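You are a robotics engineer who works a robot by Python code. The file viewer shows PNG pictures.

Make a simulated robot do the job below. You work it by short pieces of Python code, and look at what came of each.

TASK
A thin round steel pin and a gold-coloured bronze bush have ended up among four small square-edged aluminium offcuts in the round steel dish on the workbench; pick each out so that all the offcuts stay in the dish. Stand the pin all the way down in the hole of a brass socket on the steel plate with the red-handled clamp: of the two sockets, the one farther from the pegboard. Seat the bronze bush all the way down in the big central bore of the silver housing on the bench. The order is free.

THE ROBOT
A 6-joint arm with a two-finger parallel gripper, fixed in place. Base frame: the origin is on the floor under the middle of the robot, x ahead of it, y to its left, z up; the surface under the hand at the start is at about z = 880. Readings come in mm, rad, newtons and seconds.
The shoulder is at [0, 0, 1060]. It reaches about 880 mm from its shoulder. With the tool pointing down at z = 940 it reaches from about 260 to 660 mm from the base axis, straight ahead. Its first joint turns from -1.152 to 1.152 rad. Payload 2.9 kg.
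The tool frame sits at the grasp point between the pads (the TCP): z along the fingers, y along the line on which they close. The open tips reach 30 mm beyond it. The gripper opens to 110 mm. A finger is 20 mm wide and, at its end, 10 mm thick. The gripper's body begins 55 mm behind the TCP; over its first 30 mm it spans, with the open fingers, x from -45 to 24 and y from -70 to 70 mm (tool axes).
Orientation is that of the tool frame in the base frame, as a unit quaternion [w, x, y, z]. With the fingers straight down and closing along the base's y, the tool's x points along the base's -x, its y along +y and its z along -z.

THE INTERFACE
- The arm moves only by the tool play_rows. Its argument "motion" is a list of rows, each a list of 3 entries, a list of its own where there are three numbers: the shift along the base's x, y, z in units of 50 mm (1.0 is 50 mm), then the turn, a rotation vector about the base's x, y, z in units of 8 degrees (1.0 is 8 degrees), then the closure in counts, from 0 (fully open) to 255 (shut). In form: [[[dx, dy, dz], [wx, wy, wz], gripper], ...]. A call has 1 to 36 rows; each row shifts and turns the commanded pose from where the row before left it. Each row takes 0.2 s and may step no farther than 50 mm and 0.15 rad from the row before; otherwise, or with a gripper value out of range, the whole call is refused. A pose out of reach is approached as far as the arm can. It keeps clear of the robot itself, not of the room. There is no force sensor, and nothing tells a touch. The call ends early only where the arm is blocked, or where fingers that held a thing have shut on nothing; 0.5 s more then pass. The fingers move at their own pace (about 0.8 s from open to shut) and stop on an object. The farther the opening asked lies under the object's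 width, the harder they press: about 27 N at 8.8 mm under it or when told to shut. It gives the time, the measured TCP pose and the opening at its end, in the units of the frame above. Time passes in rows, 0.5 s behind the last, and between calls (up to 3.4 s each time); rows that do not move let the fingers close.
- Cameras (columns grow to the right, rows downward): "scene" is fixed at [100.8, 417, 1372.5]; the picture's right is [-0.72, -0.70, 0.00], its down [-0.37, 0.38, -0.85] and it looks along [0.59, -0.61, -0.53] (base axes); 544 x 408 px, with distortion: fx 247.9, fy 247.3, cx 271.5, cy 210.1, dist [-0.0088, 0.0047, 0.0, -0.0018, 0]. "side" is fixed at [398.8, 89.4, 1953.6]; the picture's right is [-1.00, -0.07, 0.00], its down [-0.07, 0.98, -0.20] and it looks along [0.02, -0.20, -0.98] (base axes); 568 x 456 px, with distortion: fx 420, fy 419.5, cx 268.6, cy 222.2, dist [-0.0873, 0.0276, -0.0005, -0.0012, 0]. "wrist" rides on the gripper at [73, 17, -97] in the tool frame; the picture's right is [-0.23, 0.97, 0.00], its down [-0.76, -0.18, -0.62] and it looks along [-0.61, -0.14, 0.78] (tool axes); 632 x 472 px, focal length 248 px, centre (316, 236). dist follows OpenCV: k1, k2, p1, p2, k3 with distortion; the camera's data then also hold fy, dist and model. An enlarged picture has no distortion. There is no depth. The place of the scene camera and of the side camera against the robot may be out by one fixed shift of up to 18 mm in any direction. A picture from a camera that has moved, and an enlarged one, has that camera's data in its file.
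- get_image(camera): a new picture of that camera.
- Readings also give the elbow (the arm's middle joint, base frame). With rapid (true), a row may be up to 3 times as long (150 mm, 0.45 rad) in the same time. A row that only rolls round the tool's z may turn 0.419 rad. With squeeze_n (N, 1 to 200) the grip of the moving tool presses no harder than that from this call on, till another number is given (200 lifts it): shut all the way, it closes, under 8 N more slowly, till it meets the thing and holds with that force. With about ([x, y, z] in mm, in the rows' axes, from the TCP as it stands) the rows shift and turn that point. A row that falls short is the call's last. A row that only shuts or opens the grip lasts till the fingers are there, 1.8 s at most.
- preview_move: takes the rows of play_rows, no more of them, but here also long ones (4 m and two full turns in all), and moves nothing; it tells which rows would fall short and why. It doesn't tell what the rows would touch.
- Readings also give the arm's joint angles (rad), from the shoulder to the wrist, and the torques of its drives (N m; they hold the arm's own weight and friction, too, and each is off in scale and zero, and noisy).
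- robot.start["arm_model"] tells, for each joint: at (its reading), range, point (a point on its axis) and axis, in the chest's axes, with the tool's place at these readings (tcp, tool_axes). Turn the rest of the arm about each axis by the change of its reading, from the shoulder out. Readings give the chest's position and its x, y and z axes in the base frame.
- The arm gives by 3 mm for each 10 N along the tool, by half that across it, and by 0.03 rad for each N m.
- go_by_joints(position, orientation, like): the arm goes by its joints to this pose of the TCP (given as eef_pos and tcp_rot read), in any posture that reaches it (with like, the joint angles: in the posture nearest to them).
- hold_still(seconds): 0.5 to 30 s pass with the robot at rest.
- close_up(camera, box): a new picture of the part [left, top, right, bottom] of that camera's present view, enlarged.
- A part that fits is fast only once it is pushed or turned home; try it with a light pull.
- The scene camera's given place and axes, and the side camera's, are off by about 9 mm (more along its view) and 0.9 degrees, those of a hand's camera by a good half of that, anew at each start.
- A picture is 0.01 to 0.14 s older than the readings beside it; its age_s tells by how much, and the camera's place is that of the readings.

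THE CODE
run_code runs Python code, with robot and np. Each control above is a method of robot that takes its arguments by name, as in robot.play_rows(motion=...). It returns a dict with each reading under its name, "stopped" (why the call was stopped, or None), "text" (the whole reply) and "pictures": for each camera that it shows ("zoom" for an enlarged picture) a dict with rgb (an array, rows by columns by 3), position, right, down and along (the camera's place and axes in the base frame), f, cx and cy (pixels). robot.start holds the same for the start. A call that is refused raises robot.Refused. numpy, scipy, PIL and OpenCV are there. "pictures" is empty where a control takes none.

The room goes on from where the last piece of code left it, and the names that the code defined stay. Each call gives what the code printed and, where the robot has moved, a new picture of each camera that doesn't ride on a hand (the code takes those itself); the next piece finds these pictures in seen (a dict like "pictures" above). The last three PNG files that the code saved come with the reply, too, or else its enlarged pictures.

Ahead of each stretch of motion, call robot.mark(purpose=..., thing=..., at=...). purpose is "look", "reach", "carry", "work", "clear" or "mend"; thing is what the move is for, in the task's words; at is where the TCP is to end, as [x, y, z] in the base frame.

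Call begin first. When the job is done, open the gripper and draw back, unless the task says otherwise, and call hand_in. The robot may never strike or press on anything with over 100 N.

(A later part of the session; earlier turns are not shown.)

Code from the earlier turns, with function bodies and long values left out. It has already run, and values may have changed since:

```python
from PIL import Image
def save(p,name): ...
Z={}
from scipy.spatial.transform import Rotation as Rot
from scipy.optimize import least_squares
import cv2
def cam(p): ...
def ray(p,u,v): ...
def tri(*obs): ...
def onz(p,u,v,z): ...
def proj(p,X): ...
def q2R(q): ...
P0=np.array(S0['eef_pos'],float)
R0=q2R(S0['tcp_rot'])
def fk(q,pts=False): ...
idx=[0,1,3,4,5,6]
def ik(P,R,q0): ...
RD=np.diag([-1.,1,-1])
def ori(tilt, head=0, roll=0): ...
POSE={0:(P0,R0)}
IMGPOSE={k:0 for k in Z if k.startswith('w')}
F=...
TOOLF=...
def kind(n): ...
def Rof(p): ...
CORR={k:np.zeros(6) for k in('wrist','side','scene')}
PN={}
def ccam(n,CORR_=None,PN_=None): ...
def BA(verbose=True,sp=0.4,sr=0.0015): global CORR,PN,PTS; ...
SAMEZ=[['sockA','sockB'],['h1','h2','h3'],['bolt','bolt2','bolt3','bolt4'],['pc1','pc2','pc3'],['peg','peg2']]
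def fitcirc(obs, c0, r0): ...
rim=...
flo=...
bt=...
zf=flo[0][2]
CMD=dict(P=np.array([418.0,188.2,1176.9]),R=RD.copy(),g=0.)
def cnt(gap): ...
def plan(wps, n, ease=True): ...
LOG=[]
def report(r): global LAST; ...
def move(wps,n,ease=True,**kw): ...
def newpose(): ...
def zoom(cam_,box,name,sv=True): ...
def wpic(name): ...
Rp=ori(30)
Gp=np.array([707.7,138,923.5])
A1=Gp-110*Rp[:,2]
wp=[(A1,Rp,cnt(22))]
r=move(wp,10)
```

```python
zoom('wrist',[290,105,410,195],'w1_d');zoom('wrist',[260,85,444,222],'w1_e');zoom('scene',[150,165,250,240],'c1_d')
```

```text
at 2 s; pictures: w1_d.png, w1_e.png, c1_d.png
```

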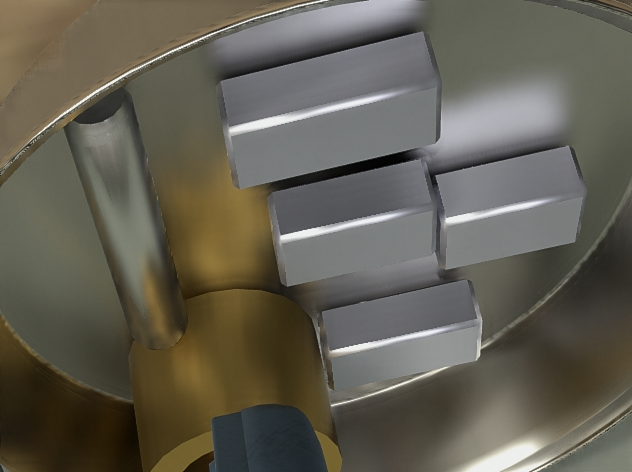

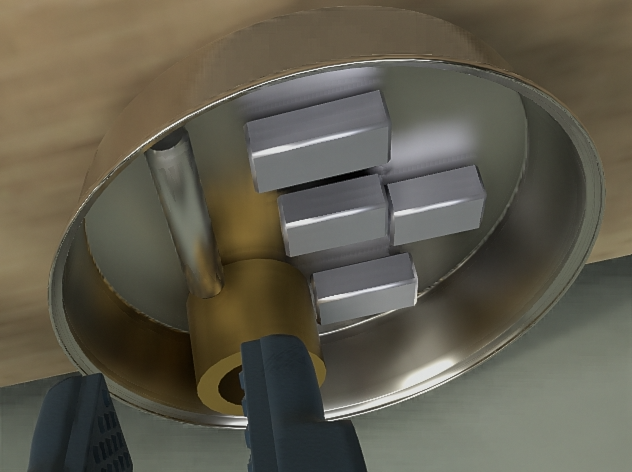

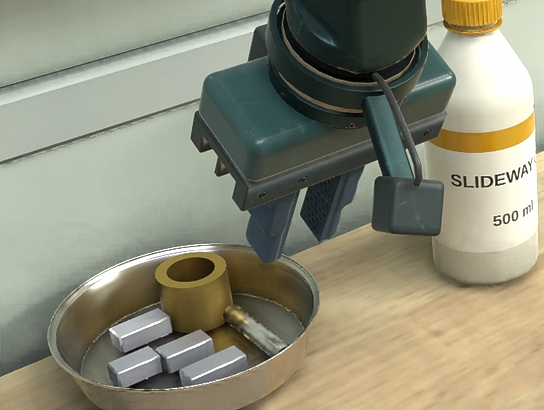

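```python
F['oc1'].append(('w1_d',238,188,2));F['oc2'].append(('w1_d',286,286,2));F['oc3'].append(('w1_d',576,242,2));F['oc4'].append(('w1_d',476,357,2))
F['oc1b']=[('w1_d',424,32,2),('w_dish',345,159),('s_dish',374,288,2)]
F['oc3b']=[('w1_d',570,146,2),('w_dish',432,213),('s_dish',286,347,2)]
TOOLF+=[('c1_d',320,242,[10,-10.85,30]),('c1_d',299.5,212,[-10,-10.85,30]),('w1_d',212,416,[10,10.85,30]),('w1_e',102,373,[10,-10.85,30])]
BA()
rimobs=[('s_dish',[(83,236),(447,225),(285,45),(262,419)]),('c_dish',[(93,220),(434,162),(310,99)]),('w_dish',[(95,300),(523,280)]),('w1_e',[(48,300),(606,195),(430,394),(200,428)])]
rim=fitcirc(rimobs,[745,170,920],75);print('rim',rim)
flo=fitcirc([('s_dish',[(140,235),(295,74),(280,382),(165,322)]),('c_dish',[(133,255),(360,167),(413,205)]),('w_dish',[(475,225),(131,255),(170,316)]),('w1_e',[(527,140),(480,243),(140,313),(92,256)])],[750,170,890],65);print('floor',flo)
bt=fitcirc([('s_dish',[(142,172),(240,170),(195,121),(187,222)]),('c_dish',[(228,139),(317,126),(275,111),(268,156)]),('w1_e',[(197,390),(326,370),(230,415)])],[776,149,925],20);print('bushtop',bt)
def fitcyl(obs,x0,mk,rfix=None):
    # silhouette points: rays tangent to the cylinder
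    rs=[ray(ccam(n),*p) for n,pts in obs for p in pts]
    def f(x):
        c,a,r=mk(x);a=a/np.linalg.norm(a)
        return [abs((c-o)@np.cross(d,a))/np.linalg.norm(np.cross(d,a))-r for o,d in rs]
    s=least_squares(f,x0);return s.x,np.std(s.fun)
pc=fitcyl([('w1_d',[(69,140),(128,325),(134,110),(184,305)]),('s_dish',[(290,136),(390,144),(290,164),(390,172)]),('w_dish',[(180,195),(210,290),(210,190),(237,285)]),('c_dish',[(335,180),(385,219)])],[138,897,0,6],lambda x:(np.array([728,x[0],x[1]]),np.array([1,x[2],0]),x[3]));print('pin',pc)
zp=pc[0][1]
print(onz(ccam('w1_d'),100,122,zp+5),onz(ccam('w1_d'),160,349,zp+5.5),onz(ccam('s_dish'),406,159,zp))
```

```text
wrist [ 0.715 -1.518  2.705] [ 0.122 -0.003 -0.018] sd [0.444 0.438 0.549] [0.125 0.124 0.139]
side [11.64  12.521 -4.833] [ 0.035 -0.473 -0.13 ] sd [4.738 6.06  3.222] [0.349 0.25  0.108]
scene [-16.97   17.659 -13.931] [ 0.544  0.129 -1.021] sd [1.119 1.384 1.511] [0.124 0.096 0.113]
sockA [321.8 -52.5 919.3] [0.6 1.4 1.5] [('s_sock', 0.1), ('c_sock', 1.1), ('w_sock', 0.5)]
sockB [240.8 -52.4 919.3] [0.7 1.5 1.5] [('s_sock', 0.2), ('c_sock', 0.2)]
bore [ 476.9 -320.9  924.7] [1.2 2.7 1.8] [('s_hous', 0.2), ('c_hous', 0.4), ('w_hous', 0.2)]
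h1 [ 480.9 -254.3  901.2] [1.1 2.3 1.9] [('s_hous', 0.4), ('c_hous', 0.5), ('w_hous', 0.3)]
h2 [ 425.2 -278.3  901.2] [1.  2.5 1.9] [('s_hous', 0.3), ('c_hous', 0.8), ('w_hous', 0.5)]
h3 [ 528.9 -364.2  901.3] [1.4 3.  1.9] [('s_hous', 0.6), ('w_hous', 0.8)]
peg [282.   26.  910.5] [0.6 1.1 1.6] [('s_sock', 0.8), ('c_sock', 0.3), ('w_sock', 0.2)]
peg2 [335.7 165.2 910.5] [0.6 0.7 1.6] [('w_plate', 0.2), ('c_plate', 0.4)]
bolt [195.2 -77.5 897.9] [0.9 1.7 1.6] [('s_sock', 0.3), ('c_sock', 0.4)]
bolt2 [387.5 -78.2 897.9] [0.7 1.6 1.6] [('s_plate', 0.4), ('c_sock', 0.4), ('w_plate', 0.6)]
bolt3 [388.2 215.3 897.9] [0.7 0.7 1.6] [('c_plate', 0.4), ('w_plate', 0.2)]
bolt4 [196.5 216.3 897.9] [0.9 1.  1.7] [('c_plate', 0.4), ('s_plate', 0.5)]
pc1 [401.5 -92.7 892.4] [0.8 1.7 1.7] [('s_plate', 0.6), ('c_sock', 0.8), ('w_plate', 0.7)]
pc2 [180.9 -91.6 892.4] [0.9 1.8 1.7] [('s_sock', 0.5), ('c_sock', 0.5)]
pc3 [402.5 229.3 892.4] [0.7 0.7 1.7] [('c_plate', 0.3), ('w_plate', 0.1)]
bhole [515.6 231.  886.8] [1.5 0.8 3.7] [('w_plate', 0.5), ('s_plate', 0.5)]
bushtop [782.8 147.2 922.2] [1.8 0.7 1.4] [('s_dish', 0.1), ('c_dish', 0.1)]
oc1 [723.1 156.5 900.3] [1.6 0.6 1.4] [('s_dish', 0.3), ('c_dish', 0.9), ('w_dish', 0.7), ('w1_d', 1.0)]
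oc2 [751.2 162.2 900.6] [1.7 0.6 1.4] [('s_dish', 0.6), ('c_dish', 0.4), ('w_dish', 0.5), ('w1_d', 1.7)]
oc3 [755.8 217.  902.1] [1.6 0.6 1.3] [('s_dish', 0.9), ('c_dish', 0.4), ('w_dish', 1.3), ('w1_d', 0.5)]
oc4 [788.5 200.  901.2] [1.7 0.6 1.4] [('s_dish', 0.3), ('c_dish', 0.7), ('w_dish', 0.7), ('w1_d', 1.1)]
oc1b [710.1 190.6 889.5] [1.7 0.5 1.8] [('w1_d', 0.2), ('w_dish', 0.2), ('s_dish', 0.4)]
oc3b [743.6 217.5 889.9] [1.8 0.6 1.6] [('w1_d', 0.4), ('w_dish', 0.2), ('s_dish', 0.4)]
[('w_fl', array([ 0.2, -0.3])), ('w_fl', array([3.2, 1.3])), ('w_fr', array([-0.4, -2.8])), ('w_fr', array([-0. , -0.3])), ('c_grip', array([-0.5, -0.2])), ('c_grip', array([ 0.4, -0.8])), ('c1_d', array([ 0.2, -0.1])), ('c1_d', array([0.6, 2.2])), ('w1_d', array([-5.7,  3.8])), ('w1_e', array([ 5.8, -1.4]))]
rim (array([749.553, 168.152, 919.441,  75.735]), np.float64(0.8504425544486673))
floor (array([750.138, 168.195, 887.997,  64.174]), np.float64(0.8705751181449997))
bushtop (array([782.695, 146.969, 922.17 ,  20.679]), np.float64(0.7684258174466513))
pin (array([136.284, 895.432,  -0.003,   5.666]), np.float64(0.3675596780191931))
[701.576 136.672 900.432] [762.146 135.337 900.932] [702.033 136.101 895.432]
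at 2 s; pictures: none, as the robot has not moved
```

```python
TOOLF=[(n,u,v,[t[0],t[1]+np.sign(t[1])*0.55,t[2]]) for n,u,v,t in TOOLF]
BA(False)
Gp=np.array([713.0,136.3,921.5]);A2=Gp-38*Rp[:,2]
robot.mark(purpose='reach',thing='steel pin',at=Gp.tolist())
move([(A2+[-0.8,0.2,0.8],Rp,cnt(22))],5)
newpose();wpic('w2');zoom('wrist',[250,110,410,230],'w2_d');zoom('scene',[150,185,240,253],'c2_d')
```

```text
wrist [ 0.829 -1.084  1.428] [ 0.211 -0.01  -0.019] sd [0.437 0.438 0.543] [0.124 0.121 0.139]
side [12.09  11.996 -5.063] [-0.007 -0.436 -0.155] sd [4.715 6.02  3.154] [0.347 0.249 0.106]
scene [-16.562  17.28  -14.842] [ 0.534  0.145 -1.061] sd [1.108 1.375 1.479] [0.123 0.093 0.112]
stopped None pos [693.6, 136.4, 955.5] err [ 0.4  -0.1   0.29] rot err deg [0.08 0.09 0.14] gap 21.7 
 q [-0.239, 0.962, 0.0, 1.086, 0.14, 0.581, 0.131] tq [-0.02, -17.35, -0.1, -5.86, -0.06, -0.65, -0.01]
cam in tool [ 73.526  16.443 -97.524] [-27.337 -34.686  98.743]
at 4 s; pictures: scene, side, w2.png, w2_d.png, c2_d.png
```

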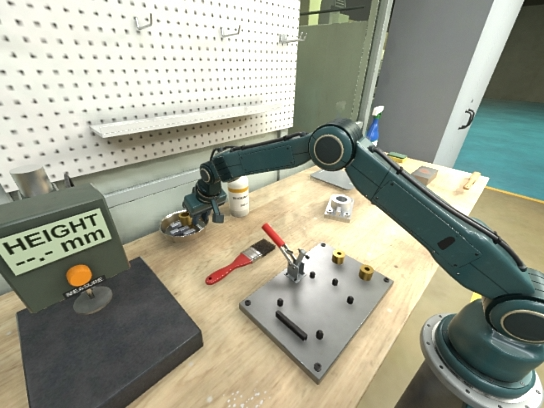

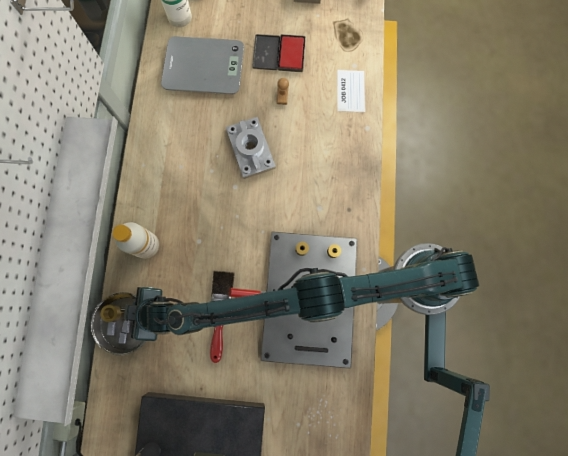

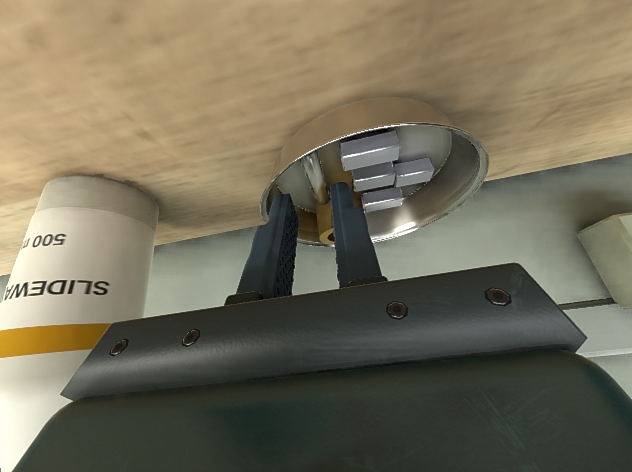

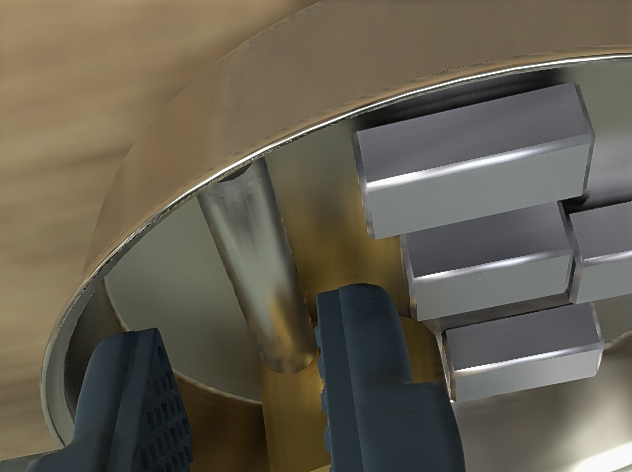

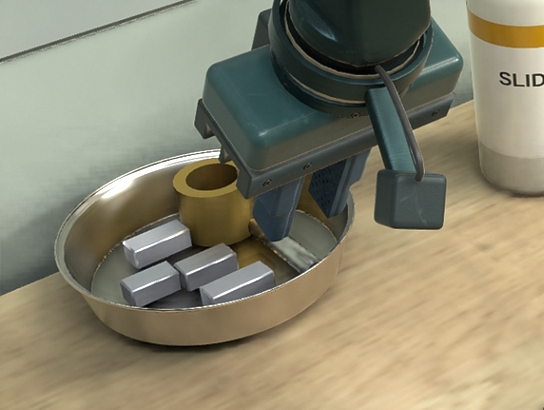

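```python
F['oc1'].append(('w2_d',374,239,2));F['oc2'].append(('w2_d',418,321,2));F['oc4'].append(('w2_d',596,376,2));F['oc1b'].append(('w2_d',574,83,2))
F['oc1c']=[('w2_d',358,131),('w1_d',222,80),('w_dish',251,176,2)]
F['oc4c']=[('w2_d',457,402),('w1_d',334,390),('w_dish',322,336,2)]
F['oc4b']=[('w2_d',591,303),('w1_d',469,280),('w_dish',394,281,2)]
BA()
rimobs.append(('w2_d',[(41,390),(52,435)]))
rim=fitcirc(rimobs,[745,170,920],75);print('rim',rim)
floobs=[('s_dish',[(140,235),(295,74),(280,382),(165,322)]),('c_dish',[(133,255),(360,167),(413,205)]),('w_dish',[(475,225),(131,255),(170,316)]),('w1_e',[(527,140),(480,243),(140,313),(92,256)]),('w2_d',[(115,312),(220,392)])]
flo=fitcirc(floobs,[750,170,890],65);print('floor',flo)
pobs=[('w2_d',[(203,210),(255,350),(268,175),(310,320)]),('w1_d',[(69,140),(128,325),(134,110),(184,305)]),('s_dish',[(290,136),(390,144),(290,164),(390,172)]),('w_dish',[(180,195),(210,290),(210,190),(237,285)]),('c_dish',[(335,180),(385,219)])]
pc=fitcyl(pobs,[138,897,0,6],lambda x:(np.array([728,x[0],x[1]]),np.array([1,x[2],0]),x[3]));print('pin',pc)
zp=pc[0][1]
print(tri((ccam('w1_d'),100,122),(ccam('w2_d'),231,180)),tri((ccam('w1_d'),161,349),(ccam('w2_d'),291,373)))
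print('finger outer',[onz(ccam('w2_d'),u,v,931) for u,v in [(318,320),(400,320)]])
```

```text
wrist [ 0.925 -1.186  1.521] [ 0.224 -0.012 -0.021] sd [0.372 0.382 0.537] [0.121 0.116 0.136]
side [11.974 12.427 -3.066] [-0.021 -0.424 -0.146] sd [4.691 5.989 2.815] [0.345 0.248 0.104]
scene [-16.661  17.353 -13.805] [ 0.56   0.153 -1.059] sd [1.082 1.343 1.319] [0.12 0.09 0.11]
sockA [320.8 -51.5 921.5] [0.5 1.2 1.4] [('s_sock', 0.1), ('c_sock', 0.9), ('w_sock', 0.4)]
sockB [240.  -51.3 921.5] [0.7 1.3 1.4] [('s_sock', 0.2), ('c_sock', 0.3)]
bore [ 475.2 -318.6  926.9] [1.1 2.4 1.7] [('s_hous', 0.2), ('c_hous', 0.5), ('w_hous', 0.3)]
h1 [ 479.2 -252.2  903.5] [1.  2.1 1.7] [('s_hous', 0.4), ('c_hous', 0.4), ('w_hous', 0.3)]
h2 [ 423.8 -276.3  903.6] [0.9 2.2 1.8] [('s_hous', 0.2), ('c_hous', 0.7), ('w_hous', 0.5)]
h3 [ 527.  -361.7  903.6] [1.4 2.7 1.8] [('s_hous', 0.5), ('w_hous', 0.7)]
peg [281.   26.8 912.6] [0.5 1.  1.4] [('s_sock', 0.9), ('c_sock', 0.2), ('w_sock', 0.2)]
peg2 [334.7 165.5 912.7] [0.5 0.7 1.4] [('w_plate', 0.1), ('c_plate', 0.3)]
bolt [194.7 -76.4 900.1] [0.8 1.5 1.5] [('s_sock', 0.4), ('c_sock', 0.4)]
bolt2 [386.2 -77.  900.1] [0.7 1.4 1.5] [('s_plate', 0.4), ('c_sock', 0.4), ('w_plate', 0.6)]
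bolt3 [386.9 215.5 900.1] [0.6 0.7 1.5] [('c_plate', 0.2), ('w_plate', 0.1)]
bolt4 [195.9 216.4 900.1] [0.9 0.9 1.5] [('c_plate', 0.3), ('s_plate', 0.4)]
pc1 [400.1 -91.4 894.6] [0.8 1.5 1.5] [('s_plate', 0.6), ('c_sock', 0.7), ('w_plate', 0.7)]
pc2 [180.4 -90.4 894.6] [0.8 1.6 1.6] [('s_sock', 0.5), ('c_sock', 0.5)]
pc3 [401.2 229.4 894.6] [0.7 0.7 1.5] [('c_plate', 0.2), ('w_plate', 0.1)]
bhole [513.8 231.1 889.3] [1.4 0.7 3.6] [('w_plate', 0.4), ('s_plate', 0.5)]
bushtop [780.  147.5 924. ] [1.5 0.6 1.2] [('s_dish', 0.1), ('c_dish', 0.1)]
oc1 [720.5 156.8 902.2] [1.3 0.4 1.2] [('s_dish', 0.3), ('c_dish', 0.9), ('w_dish', 0.8), ('w1_d', 0.8), ('w2_d', 0.8)]
oc2 [748.4 162.5 902.7] [1.4 0.5 1.1] [('s_dish', 0.7), ('c_dish', 0.5), ('w_dish', 0.7), ('w1_d', 0.9), ('w2_d', 1.2)]
oc3 [753.2 217.1 903.8] [1.3 0.5 1.1] [('s_dish', 1.0), ('c_dish', 0.3), ('w_dish', 1.1), ('w1_d', 0.4)]
oc4 [785.5 200.2 903.2] [1.4 0.5 1.1] [('s_dish', 0.4), ('c_dish', 0.7), ('w_dish', 0.5), ('w1_d', 2.4), ('w2_d', 2.0)]
oc1b [707.7 190.9 891.2] [1.4 0.5 1.4] [('w1_d', 1.2), ('w_dish', 0.3), ('s_dish', 0.6), ('w2_d', 1.1)]
oc3b [741.3 217.6 891.6] [1.6 0.5 1.4] [('w1_d', 0.7), ('w_dish', 0.4), ('s_dish', 0.6)]
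oc1c [710.2 157.3 888.4] [2.7 0.4 2.6] [('w2_d', 0.5), ('w1_d', 0.7), ('w_dish', 2.2)]
oc4c [784.6 169.4 904.1] [2.3 0.5 1.4] [('w2_d', 0.1), ('w1_d', 0.1), ('w_dish', 0.5)]
oc4b [771.4 200.  893.5] [2.1 0.6 1.5] [('w2_d', 0.3), ('w1_d', 0.2), ('w_dish', 1.6)]
[('w_fl', array([-0.5,  0.7])), ('w_fl', array([1.9, 1.4])), ('w_fr', array([-0.2, -2. ])), ('w_fr', array([ 0.3, -0.8])), ('c_grip', array([-0.6,  0.3])), ('c_grip', array([ 0.2, -0.4])), ('c1_d', array([-0.2,  0.2])), ('c1_d', array([0.2, 2.5])), ('w1_d', array([-3.2,  2.8])), ('w1_e', array([ 2.2, -1. ]))]
rim (array([746.941, 168.222, 920.833,  75.609]), np.float64(1.2351569155876654))
floor (array([747.307, 168.313, 889.963,  64.013]), np.float64(1.1938737239759707))
pin (array([136.579, 897.48 ,  -0.004,   5.704]), np.float64(0.493453688473301))
(array([702.2, 136.7, 899.2]), [0.2, 0.2]) (array([760.6, 135.8, 901.9]), [0.2, 0.2])
finger outer [array([695.763, 146.756, 931.   ]), array([700.014, 157.593, 931.   ])]
at 4 s; pictures: none, as the robot has not moved
```

```python
Gp=np.array([711.0,136.5,922.8])
robot.mark(purpose='reach',thing='steel pin',at=Gp.tolist())
move([(CMD['P']*.85+Gp*.15,Rp,cnt(17.3)),(Gp,Rp,cnt(17.3))],6)
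newpose();zoom('wrist',[250,140,410,260],'w3_d');zoom('scene',[150,185,240,253],'c3_d')
print(proj(ccam('w3_d'),PTS['oc1']),proj(ccam('w3_d'),PTS['oc4c']))
```

```text
stopped None pos [710.5, 135.1, 926.9] err [-0.5 -1.4  4.1] rot err deg [-0.11 -0.02 -0.03] gap 17.1 
 q [-0.232, 1.049, 0.0, 0.993, 0.14, 0.583, 0.124] tq [0.38, -13.15, -0.02, -4.43, 0.14, -0.61, 0.01]
[399.882 212.892] [485.322 371.256]
at 5 s; pictures: scene, side, w3_d.png, c3_d.png
```

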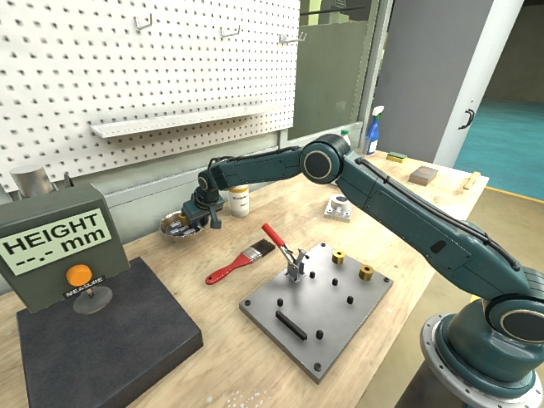

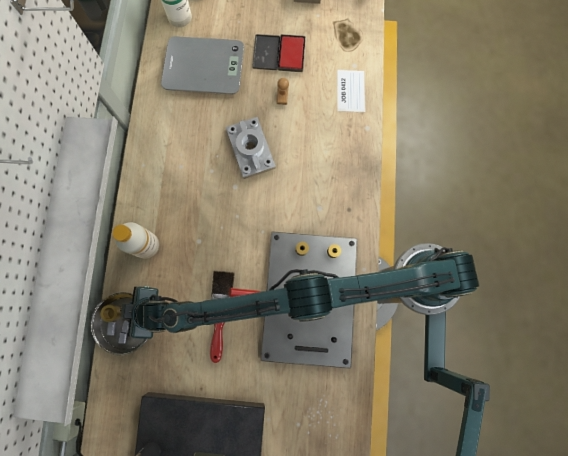

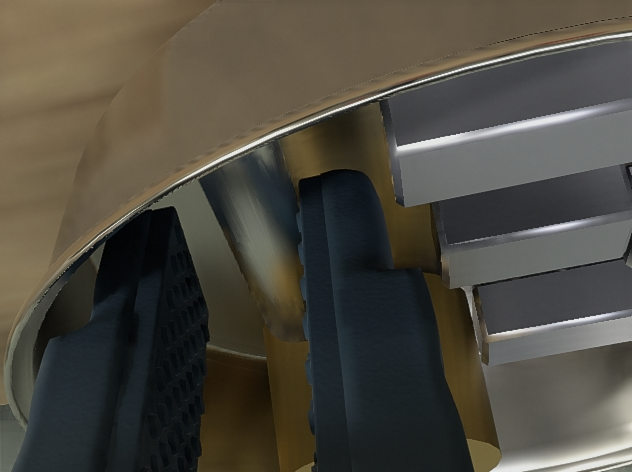

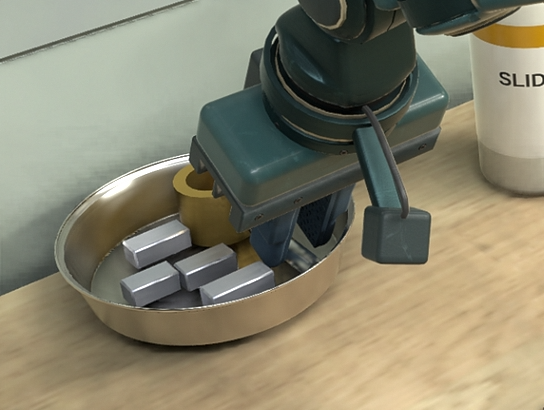

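```python
zoom('scene',[176,205,226,243],'c3_e');zoom('side',[100,280,170,336],'s3_e');zoom('wrist',[225,160,331,239],'w3_e')
F['oc1'].append(('w3_d',404,206,2));F['oc4c'].append(('w3_d',490,365));F['oc2'].append(('w3_d',450,289,2))
BA(False);print(PN)
print(fitcyl(pobs+[('w3_d',[(203,185),(262,315),(281,150),(294,195)])],[138,897,0,6],lambda x:(np.array([728,x[0],x[1]]),np.array([1,x[2],0]),x[3])))
P,R=POSE[3]
for t in([10,-9,30],[10,9,30],[10,-19,30],[10,19,30],[10,-24,0],[10,-19,0]): print(t,P+R@t)
print(R.T@(Z['w3_d']['position']-P), fk(LAST['joint angles'])[0])
```

```text
wrist [ 0.736 -0.966  1.503] [ 0.267  0.014 -0.006] sd [0.347 0.364 0.537] [0.12  0.113 0.134]
side [11.869 11.961 -2.959] [-0.053 -0.416 -0.164] sd [4.682 5.962 2.699] [0.342 0.247 0.104]
scene [-16.51   17.022 -13.862] [ 0.521  0.138 -1.061] sd [1.078 1.331 1.262] [0.117 0.089 0.109]
{0: array([ 0.196, -0.049,  0.017, -0.001,  0.   , -0.   ]), 1: array([-0.149,  0.041, -0.172,  0.001,  0.001, -0.   ]), 2: array([ 0.264, -0.389,  0.086,  0.001,  0.   ,  0.   ]), 3: array([-0.301,  0.376,  0.092, -0.001, -0.001,  0.   ])}
(array([136.672, 897.691,  -0.002,   5.687]), np.float64(0.5445266665734879))
[10, -9, 30] [716.845 126.037 895.939]
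[10, 9, 30] [716.854 144.037 895.904]
[10, -19, 30] [716.84  116.037 895.958]
[10, 19, 30] [716.859 154.037 895.885]
[10, -24, 0] [701.829 111.095 921.944]
[10, -19, 0] [701.831 116.095 921.934]
[ 73.722  16.648 -98.298] [710.063 134.961 927.926]
at 5 s; pictures: c3_e.png, s3_e.png, w3_e.png
```

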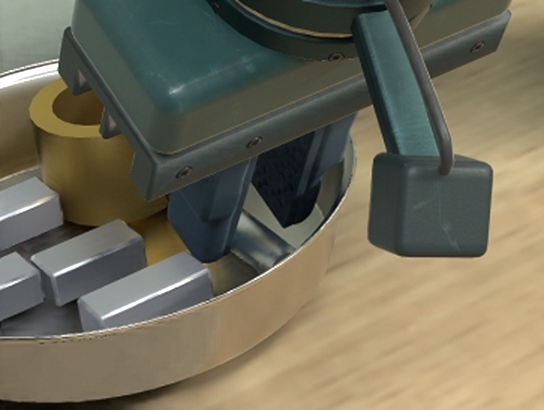

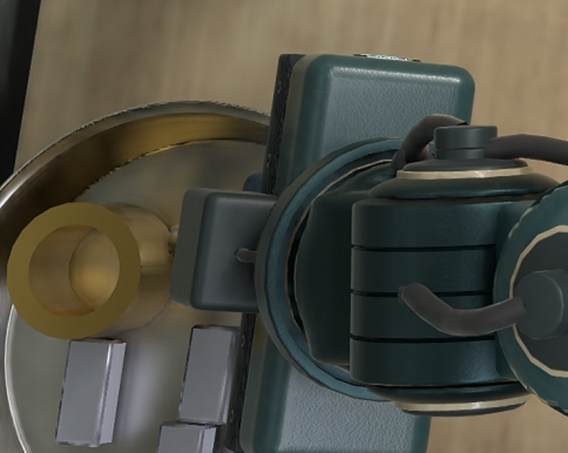

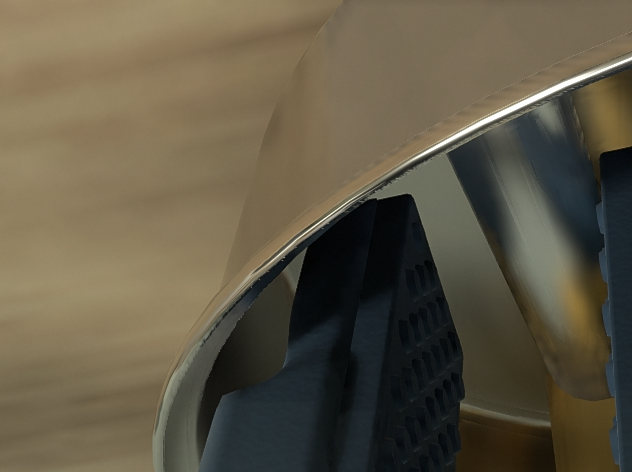

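```python
def overlay(n,polys,out=None,scale=2):
    im=cv2.resize(np.ascontiguousarray(Z[n]['rgb']).astype(np.uint8),None,fx=scale,fy=scale,interpolation=cv2.INTER_CUBIC);c=ccam(n)
    im=(255*(im/255.)**0.6).astype(np.uint8)
    for X,col in polys:
        uv=(proj(c,np.array(X))+0.5)*scale-0.5
        cv2.polylines(im,[np.round(uv*16).astype(np.int32)],False,col,1,cv2.LINE_AA,4)
    Image.fromarray(im).save(out or n+'_o.png')
def circ(c,r,ax=(0,0,1),n=72):
    ax=np.array(ax,float);ax/=np.linalg.norm(ax);u=np.cross(ax,[0.1,1,0.2]);u/=np.linalg.norm(u);v=np.cross(ax,u);t=np.linspace(0,2*np.pi,n+1)[:,None]
    return np.array(c)+r*(u*np.cos(t)+v*np.sin(t))
def fingers(P,R,gap):
    return [([P+R@np.array([x,s*(gap/2+.55),z]) for x,z in((10,0),(10,30),(-10,30),(-10,0))],(255,0,0)) for s in(-1,1)]
pol=fingers(*POSE[3],17.1)+[(circ([x,136.7,897.6],5.8,(1,0,0)),(0,255,0)) for x in(701,717,761)]
for n in('c3_e','s3_e','w3_d'): overlay(n,pol)
```

```text
at 5 s; pictures: c3_e_o.png, s3_e_o.png, w3_d_o.png
```

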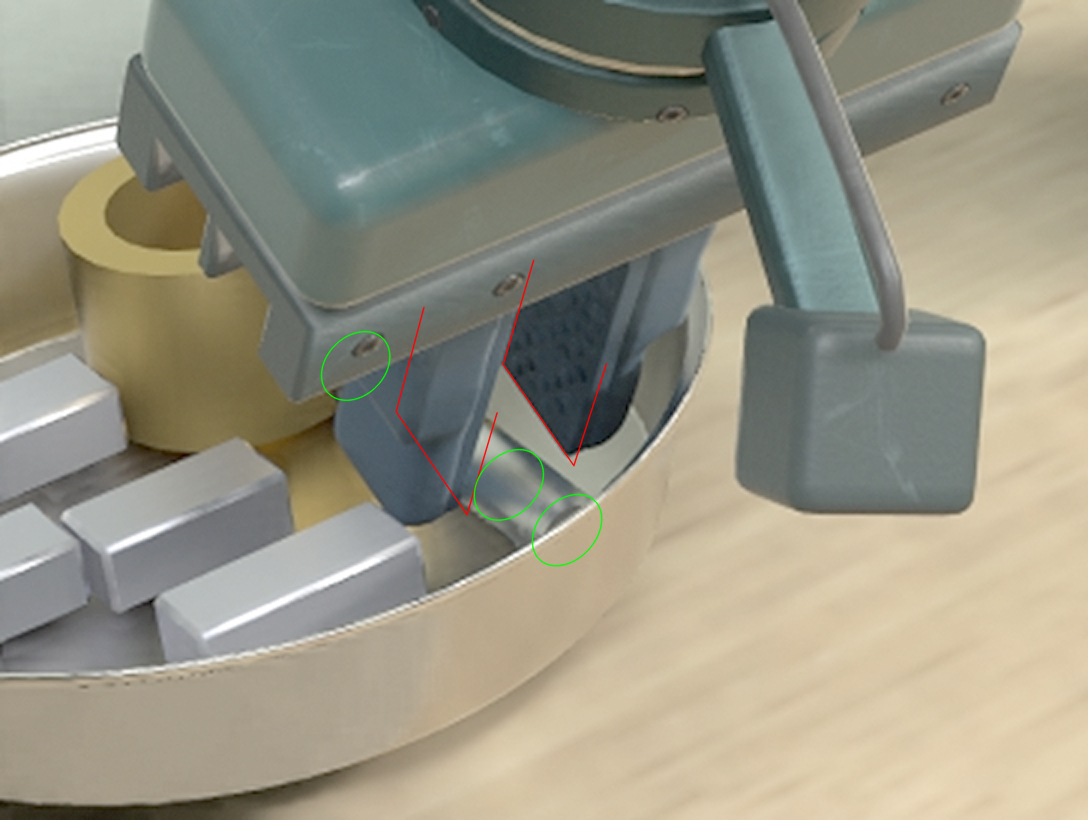

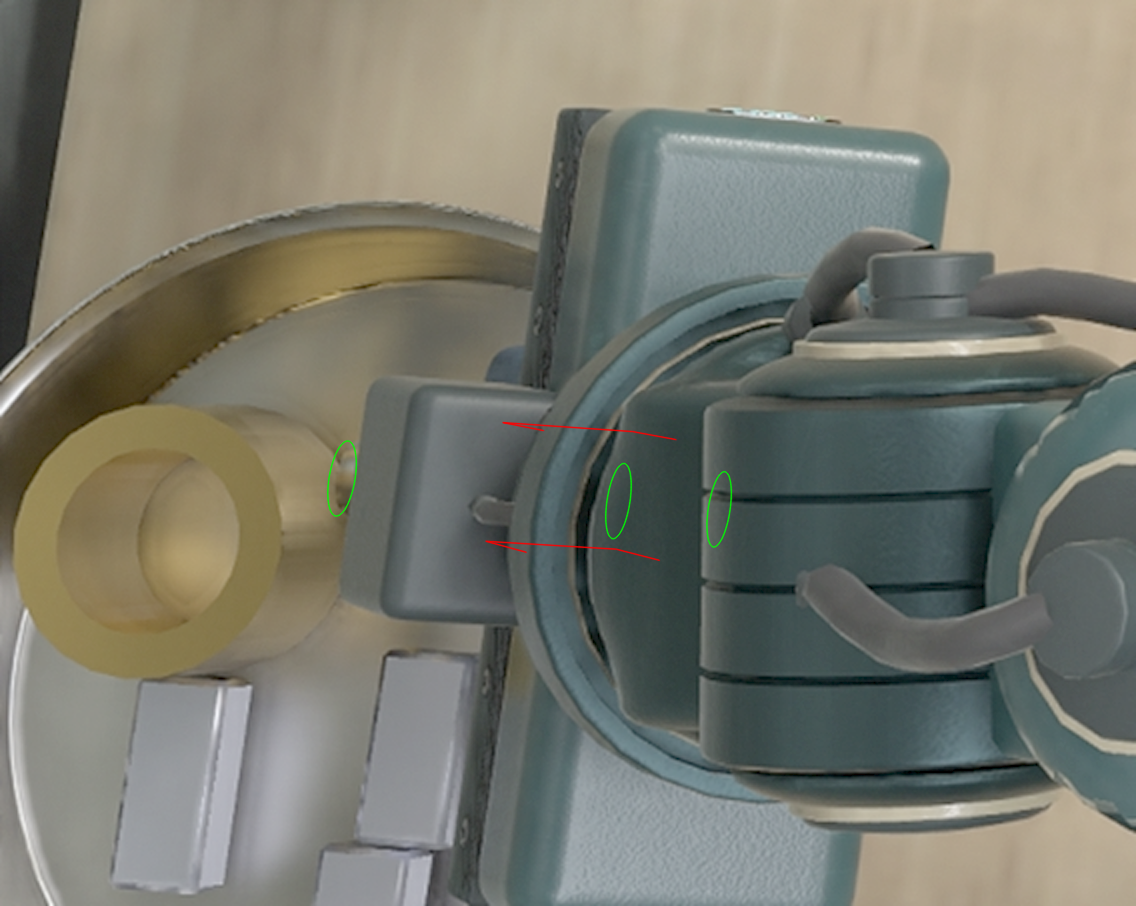

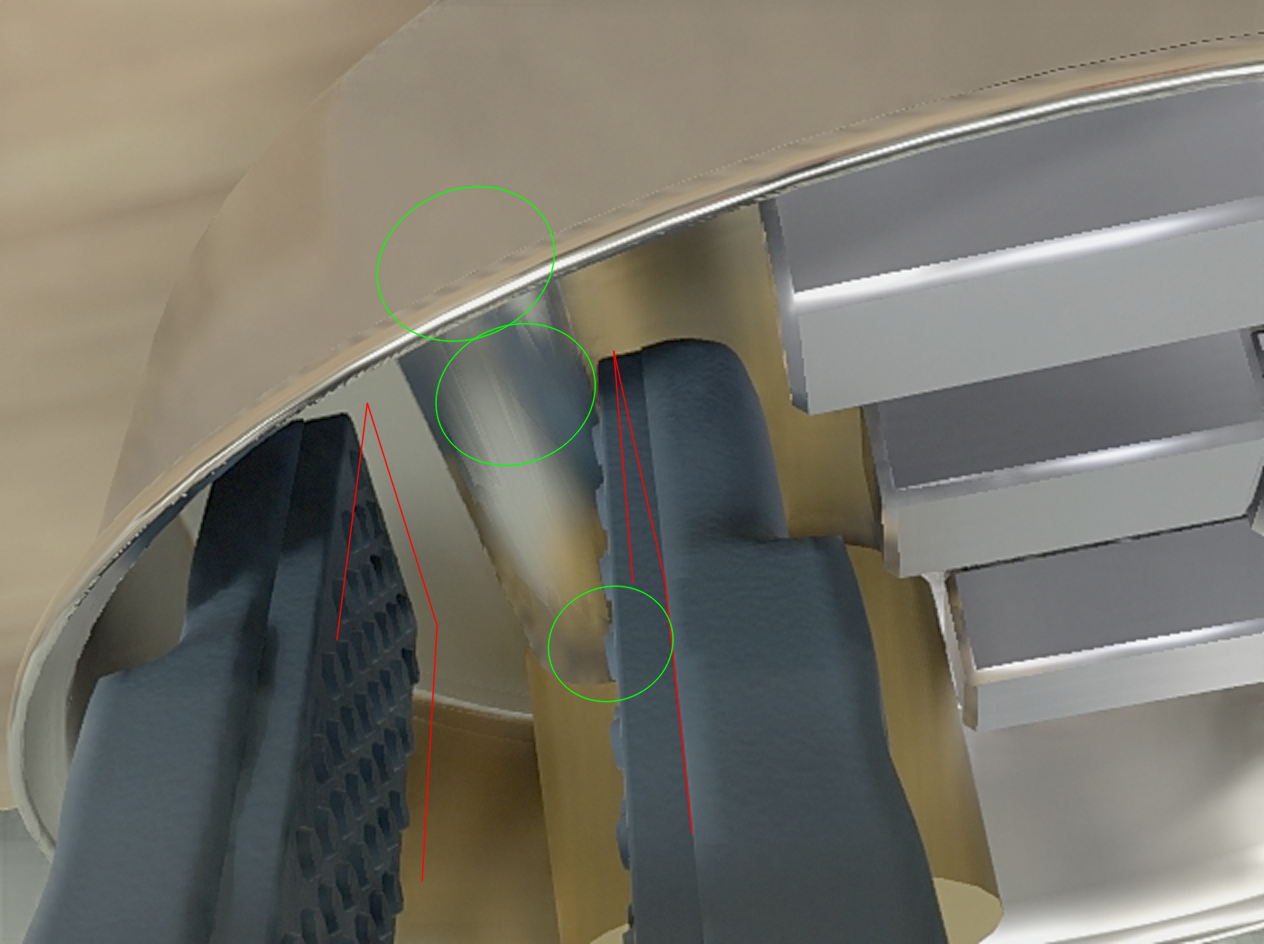

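```python
P,R=POSE[3]
print(proj(ccam('s3_e'),P+R@[-10,-16,30]))
TOOLF+=[('s3_e',243.5,188,[-10,-16,29.7])]*4+[('c3_e',285.5,229,[10,-9.1,30]),('c3_e',250.5,182,[-10,-9.1,30])]
BA(sp=0.6,sr=0.002);print(PN)
print(fitcyl(pobs,[138,897,0,6],lambda x:(np.array([728,x[0],x[1]]),np.array([1,x[2],0]),x[3])))
print(fitcirc(floobs,[750,170,890],65),fitcirc(rimobs,[745,170,920],75))
```

```text
[254.206 188.441]
wrist [ 0.855 -0.506  0.994] [ 0.493 -0.011  0.027] sd [0.426 0.441 0.652] [0.124 0.108 0.146]
side [10.89   7.693  2.707] [-0.384 -0.286 -0.135] sd [4.53  5.932 1.937] [0.338 0.238 0.104]
scene [-17.212  16.127 -12.35 ] [ 0.45   0.219 -1.122] sd [1.007 1.253 1.008] [0.108 0.076 0.11 ]
sockA [319.8 -49.7 923.7] [0.5 0.9 1. ] [('s_sock', 0.1), ('c_sock', 0.7), ('w_sock', 0.4)]
sockB [239.7 -49.6 923.6] [0.6 1.  1. ] [('s_sock', 0.2), ('c_sock', 0.2)]
bore [ 472.8 -314.1  929.1] [0.8 1.6 1.3] [('s_hous', 0.4), ('c_hous', 0.6), ('w_hous', 0.4)]
h1 [ 476.8 -248.4  906. ] [0.7 1.4 1.3] [('s_hous', 0.4), ('c_hous', 0.4), ('w_hous', 0.3)]
h2 [ 421.8 -272.2  906. ] [0.7 1.5 1.3] [('s_hous', 0.3), ('c_hous', 0.7), ('w_hous', 0.6)]
h3 [ 524.  -356.5  906. ] [1.  1.8 1.3] [('s_hous', 0.6), ('w_hous', 0.7)]
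peg [280.3  28.1 914.9] [0.5 0.8 1. ] [('s_sock', 0.9), ('c_sock', 0.4), ('w_sock', 0.4)]
peg2 [333.8 166.1 914.9] [0.5 0.7 1. ] [('w_plate', 0.1), ('c_plate', 0.3)]
bolt [194.5 -74.3 902.5] [0.7 1.2 1.1] [('s_sock', 0.2), ('c_sock', 0.2)]
bolt2 [384.7 -74.8 902.5] [0.6 1.1 1.1] [('s_plate', 0.5), ('c_sock', 0.5), ('w_plate', 0.6)]
bolt3 [385.8 215.8 902.5] [0.6 0.6 1.1] [('c_plate', 0.2), ('w_plate', 0.1)]
bolt4 [195.8 216.7 902.5] [0.8 0.9 1.1] [('c_plate', 0.2), ('s_plate', 0.2)]
pc1 [398.5 -89.  897.1] [0.6 1.1 1.1] [('s_plate', 0.5), ('c_sock', 0.6), ('w_plate', 0.6)]
pc2 [180.3 -88.2 897.1] [0.8 1.2 1.1] [('s_sock', 0.3), ('c_sock', 0.3)]
pc3 [399.9 229.7 897.1] [0.6 0.6 1.1] [('c_plate', 0.2), ('w_plate', 0.1)]
bhole [511.6 231.1 892. ] [1.2 0.7 3.4] [('w_plate', 0.3), ('s_plate', 0.3)]
bushtop [776.4 147.8 925. ] [0.7 0.4 0.9] [('s_dish', 0.8), ('c_dish', 1.0)]
oc1 [717.2 157.1 903.7] [0.6 0.3 0.7] [('s_dish', 0.9), ('c_dish', 1.5), ('w_dish', 0.9), ('w1_d', 1.5), ('w2_d', 0.6), ('w3_d', 0.6)]
oc2 [744.9 162.8 904.1] [0.6 0.3 0.7] [('s_dish', 1.3), ('c_dish', 1.0), ('w_dish', 0.6), ('w1_d', 1.1), ('w2_d', 0.8), ('w3_d', 0.6)]
oc3 [749.9 217.  905. ] [0.7 0.3 0.7] [('s_dish', 0.8), ('c_dish', 0.7), ('w_dish', 1.2), ('w1_d', 0.4)]
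oc4 [782.  200.2 904.2] [0.6 0.3 0.7] [('s_dish', 0.1), ('c_dish', 0.0), ('w_dish', 0.7), ('w1_d', 2.3), ('w2_d', 1.1)]
oc1b [704.6 190.9 892.8] [1.  0.3 1.1] [('w1_d', 1.2), ('w_dish', 0.6), ('s_dish', 1.3), ('w2_d', 0.3)]
oc3b [737.8 217.5 893.1] [1.1 0.4 1.2] [('w1_d', 0.9), ('w_dish', 0.5), ('s_dish', 0.8)]
oc1c [706.6 157.7 890.5] [2.4 0.3 2.4] [('w2_d', 0.3), ('w1_d', 0.4), ('w_dish', 1.8)]
oc4c [782.3 169.9 904.1] [1.5 0.3 1. ] [('w2_d', 0.1), ('w1_d', 0.3), ('w_dish', 1.5), ('w3_d', 0.5)]
oc4b [768.6 200.1 894.1] [1.8 0.5 1.4] [('w2_d', 0.2), ('w1_d', 0.1), ('w_dish', 1.8)]
[('w_fl', array([0.3, 1.1])), ('w_fl', array([2.5, 1.8])), ('w_fr', array([-1.2, -2.8])), ('w_fr', array([-0.2, -1.5])), ('c_grip', array([-0.6,  0.5])), ('c_grip', array([ 0.1, -0.2])), ('c1_d', array([-1.5, -0.5])), ('c1_d', array([-1.1,  1.7])), ('w1_d', array([-3.5,  5.7])), ('w1_e', array([3. , 0.8])), ('s3_e', array([ 1.2, -1. ])), ('s3_e', array([ 1.2, -1. ])), ('s3_e', array([ 1.2, -1. ])), ('s3_e', array([ 1.2, -1. ])), ('c3_e', array([-2.4,  2.5])), ('c3_e', array([-2.7, -1.3]))]
{0: array([ 0.207, -0.059,  0.449, -0.001, -0.   ,  0.   ]), 1: array([-0.292,  0.237, -0.467,  0.002,  0.001, -0.   ]), 2: array([ 0.339, -0.595, -0.023,  0.001,  0.   ,  0.   ]), 3: array([-0.215,  0.354,  0.077, -0.001, -0.001,  0.   ])}
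(array([137.015, 898.259,  -0.003,   5.681]), np.float64(0.39860539998759753))
(array([744.038, 168.712, 890.744,  63.591]), np.float64(0.9932625007602616)) (array([743.885, 168.691, 921.361,  75.011]), np.float64(0.925340888998807))
at 5 s; pictures: none, as the robot has not moved
```

```python
def jac(q,X):
    P,R=fk(q);t=R.T@(X-P);J=[]
    for i in idx:
        q2=np.array(q,float);q2[i]+=1e-5;p,r=fk(q2);J.append((p+r@t-X)/1e-5/1000)
    return np.array(J)
q=np.array(LAST['joint angles']);print(ik(CMD['P'],CMD['R'],q)[0],q)
for c,r in LOG: print((np.array(r['joint angles'])-ik(c['P'],c['R'],r['joint angles'])[0])*1000, r['joint torques'])
r=robot.get_image(camera='wrist');print(r['text'])
dt=(np.array(LAST['joint torques'])-[-0.06,-18.0,0,-5.86,-0.06,-0.66,0.01])[idx]
sg=np.array([.3,.5,.3,.04,.06,.02]);P,R=fk(q)
for nm,t in dict(minus_tip=[10,-12,30],plus_tip=[10,12,30],both=[10,0,30],step=[10,-23,3],offc=[10,19,24]).items():
    J=jac(q,P+R@t);f,res,*_=np.linalg.lstsq(J/sg[:,None],-dt/sg,rcond=None);print(nm,f,res,(J@f+dt))
```

```text
[-0.233  1.06   0.     0.986  0.139  0.579  0.127] [-0.232  1.049  0.     0.993  0.14   0.583  0.124]
[-0.367  3.043  0.    -1.024 -2.378  0.953  1.711] [-0.1, -15.89, -0.11, -5.9, -0.06, -0.68, 0.03]
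[ 1.569  2.255  0.    -2.179 -2.629  3.065  0.028] [-0.02, -17.35, -0.1, -5.86, -0.06, -0.65, -0.01]
[  1.395 -11.327   0.      6.88    1.483   4.063  -2.834] [0.38, -13.15, -0.02, -4.43, 0.14, -0.61, 0.01]
taken
minus_tip [-3.289  0.992  6.648] [7.558] [-0.675  0.512 -0.226  0.036 -0.003  0.004]
plus_tip [-3.553  0.447  6.927] [3.515] [-0.402  0.333 -0.251  0.023  0.014  0.009]
both [-3.427  0.727  6.802] [5.307] [-0.543  0.413 -0.243  0.03   0.005  0.007]
step [-3.044  1.31   6.438] [11.068] [-0.821  0.652 -0.205  0.047 -0.011 -0.001]
offc [-3.609  0.283  6.986] [2.735] [-0.317  0.297 -0.254  0.018  0.019  0.01 ]
at 5 s; pictures: none, as the robot has not moved
```

```python
Gp=np.array([711.3,137.6,923.3])
robot.mark(purpose='reach',thing='steel pin',at=Gp.tolist())
move([(Gp,Rp,cnt(13.8))],1,ease=False)
newpose();zoom('wrist',[250,140,410,260],'w4_d');zoom('scene',[176,205,226,243],'c4_e')
```

```text
stopped None pos [711.2, 135.9, 924.5] err [-0.1 -1.7  1.2] rot err deg [-0.14 -0.02  0.08] gap 13.7 
 q [-0.232, 1.058, 0.0, 0.986, 0.14, 0.583, 0.124] tq [-0.11, -15.18, -0.06, -5.08, -0.16, -0.68, 0.08]
at 6 s; pictures: scene, side, w4_d.png, c4_e.png
```

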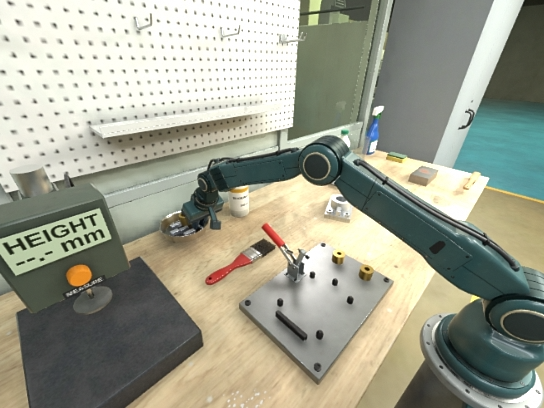

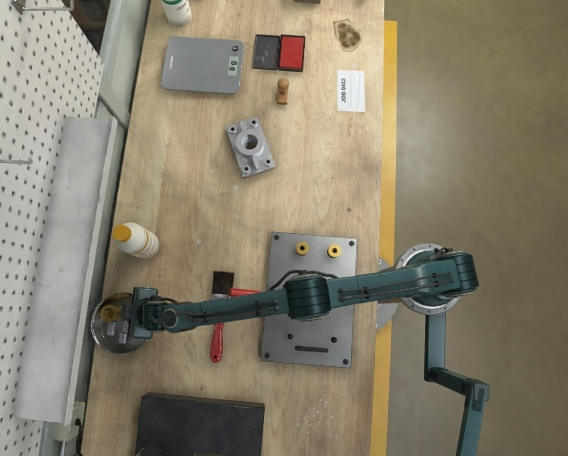

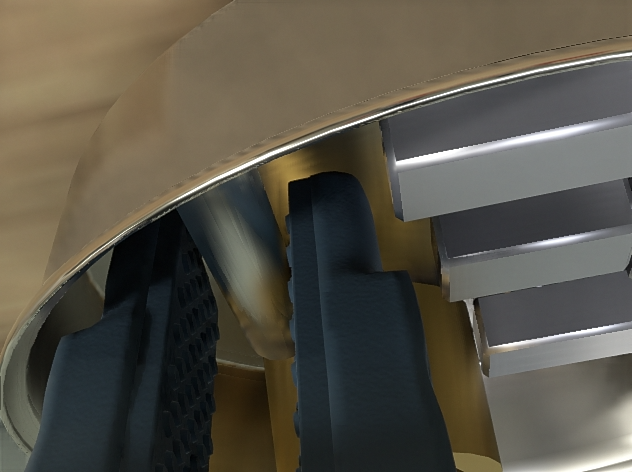

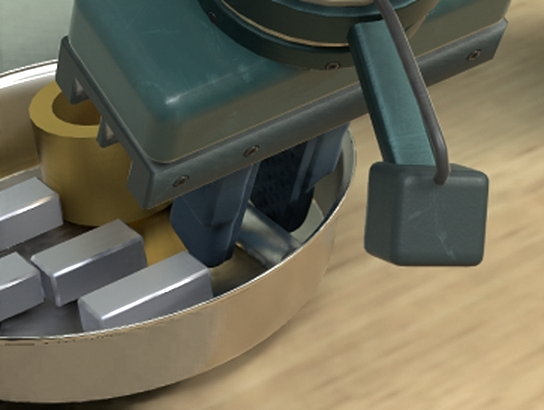

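```python
robot.mark(purpose='reach',thing='steel pin',at=[711.3,136.8,924.2])
move([([711.3,136.8,924.2],Rp,255)],1,ease=False)
move([(CMD['P'],Rp,255)],1,ease=False)
if LAST['finger_gap']>7:
    L1=np.array([700,137,985.])
    robot.mark(purpose='carry',thing='steel pin',at=L1.tolist())
    move([([708,137,955],Rp,255),(L1,Rp,255)],5)
newpose();wpic('w5');zoom('wrist',[250,140,410,260],'w5_d');zoom('scene',[165,175,235,228],'c5_e')
```

```text
stopped None pos [711.5, 135.9, 924.5] err [ 0.2 -0.9  0.3] rot err deg [ 0.   -0.02  0.  ] gap 10.3 
 q [-0.232, 1.058, 0.0, 0.986, 0.138, 0.579, 0.124] tq [-0.18, -15.89, -0.04, -4.57, 0.02, -0.36, 0.05]
stopped None pos [711.4, 135.8, 924.5] err [ 0.1 -1.   0.3] rot err deg [ 0.03 -0.02 -0.11] gap 10.3 
 q [-0.232, 1.058, 0.0, 0.988, 0.14, 0.579, 0.126] tq [-0.4, -16.14, -0.01, -4.81, 0.07, -0.32, 0.03]
stopped None pos [699.5, 136.6, 984.5] err [-0.5 -0.4 -0.5] rot err deg [-0.03 -0.02  0.11] gap 10.2 
 q [-0.239, 0.944, 0.0, 1.021, 0.152, 0.66, 0.113] tq [-0.11, -18.0, 0.01, -5.93, -0.1, -0.69, 0.06]
cam in tool [ 73.815  17.193 -97.054] [-27.456 -34.612  98.749]
at 8 s; pictures: scene, side, w5.png, w5_d.png, c5_e.png
```

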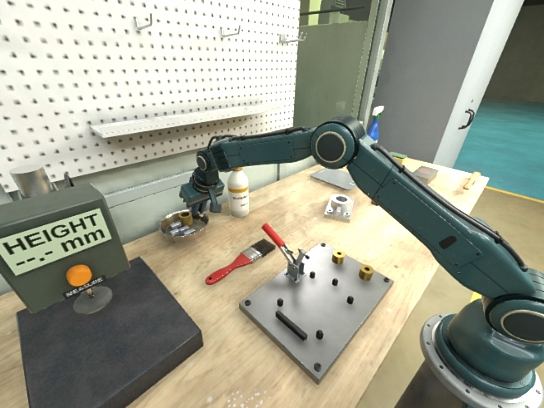

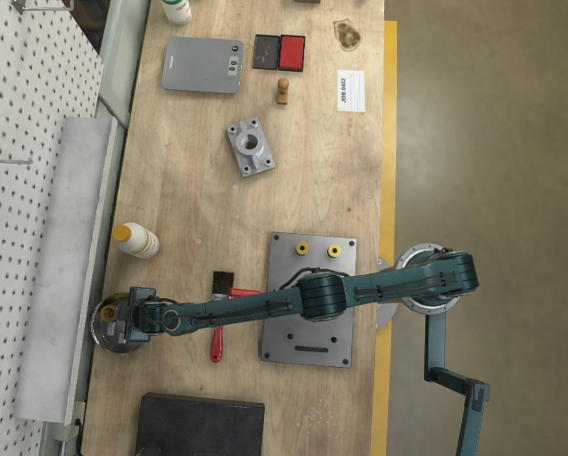

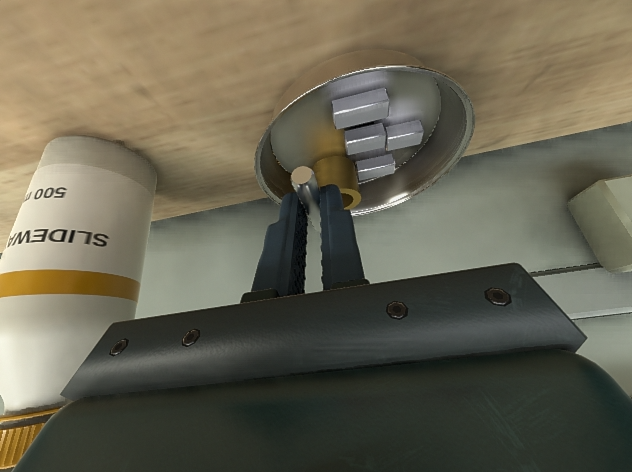

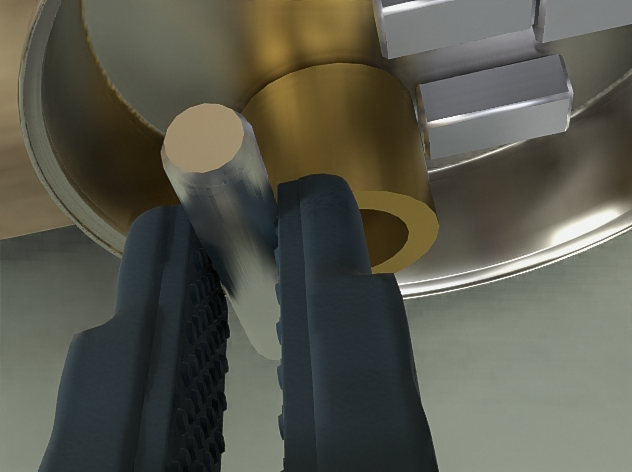

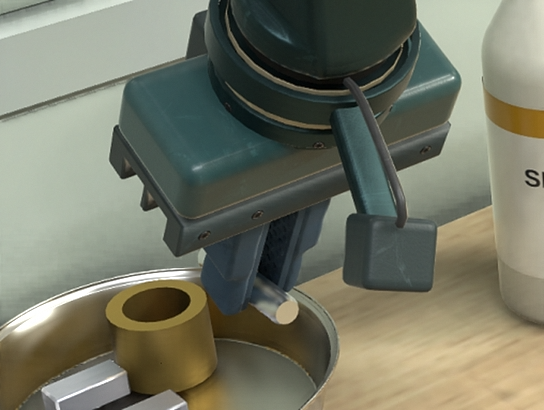

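```python
F['oc1'].append(('w5_d',388,58,2));F['oc4c'].append(('w5_d',431,160));F['oc4b'].append(('w5_d',559,55))
FAR=np.array([-26.9,0,45.7]);DP=np.array([-np.cos(np.pi/6),0,0.5])
HP=np.array([[x,y,z] for x in(-45,0,24) for y in(-75,-35,0,35,75) for z in(-55,-100)]+[[x,y,z] for x in(50,105) for y in(-10,45) for z in(-80,-135)]+[[x,y,z] for x in(-45,45) for y in(-45,45) for z in(-150,-245)]+[[0,y,z] for y in(-25,25) for z in(0,32)]+[FAR])
OBS=dict(handle=([340,75,930],[481,75,995],15),clampb=([330,75,975],[400,75,930],25),bottle=([720,-30,880],[720,-30,1050],38),shelf=([715,-150,1232],[715,320,1232],18),sockA=([320,-50,897],[320,-50,908],20),gauge=([600,380,900],[600,380,1120],60))
def clear(Ps,Rs):
    X=np.concatenate([P+HP@R.as_matrix().T for P,R in zip(Ps,Rs)]);o={}
    for k,(a,b,r) in OBS.items():
        a=np.array(a,float);b=np.array(b,float);t=np.clip((X-a)@(b-a)/((b-a)@(b-a)),0,1)
        o[k]=round(float(np.linalg.norm(X-a-t[:,None]*(b-a),axis=1).min()-r))
    return o
Rs_=ori(-60,-20)
T1=np.array([290,-48,975.])-Rs_@FAR
wp=[([590,95,1070],ori(2,-3),255),([440,10,1085],ori(-36,-12),255),(T1,Rs_,255)]
rows,P,R=plan(wp,17);print(clear(P,R),max(np.linalg.norm(r[0]) for r in rows),max(np.linalg.norm(r[1]) for r in rows))
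print(robot.preview_move(motion=rows)['text'])
print(ik(PTS['sockB']-[0,0,26]-Rs_@FAR,Rs_,[.2,.6,0,2,0,1.5,0]))
```

```text
{'handle': 40, 'clampb': 72, 'bottle': 54, 'shelf': 57, 'sockA': 53, 'gauge': 111} 0.7998328830004587 0.8391843589021569
would fall short: row 8, 9, 10, 11, 12, 13, 14 (row 8: the arm can't take that pose from this posture; short by 23.0 mm and 0.087 rad; another posture of the arm reaches the last pose)
(array([ 0.325,  0.768,  0.   ,  1.896, -0.422,  1.52 ,  0.433]), np.float64(7.10964397633546e-14))
at 8 s; pictures: scene, side
```

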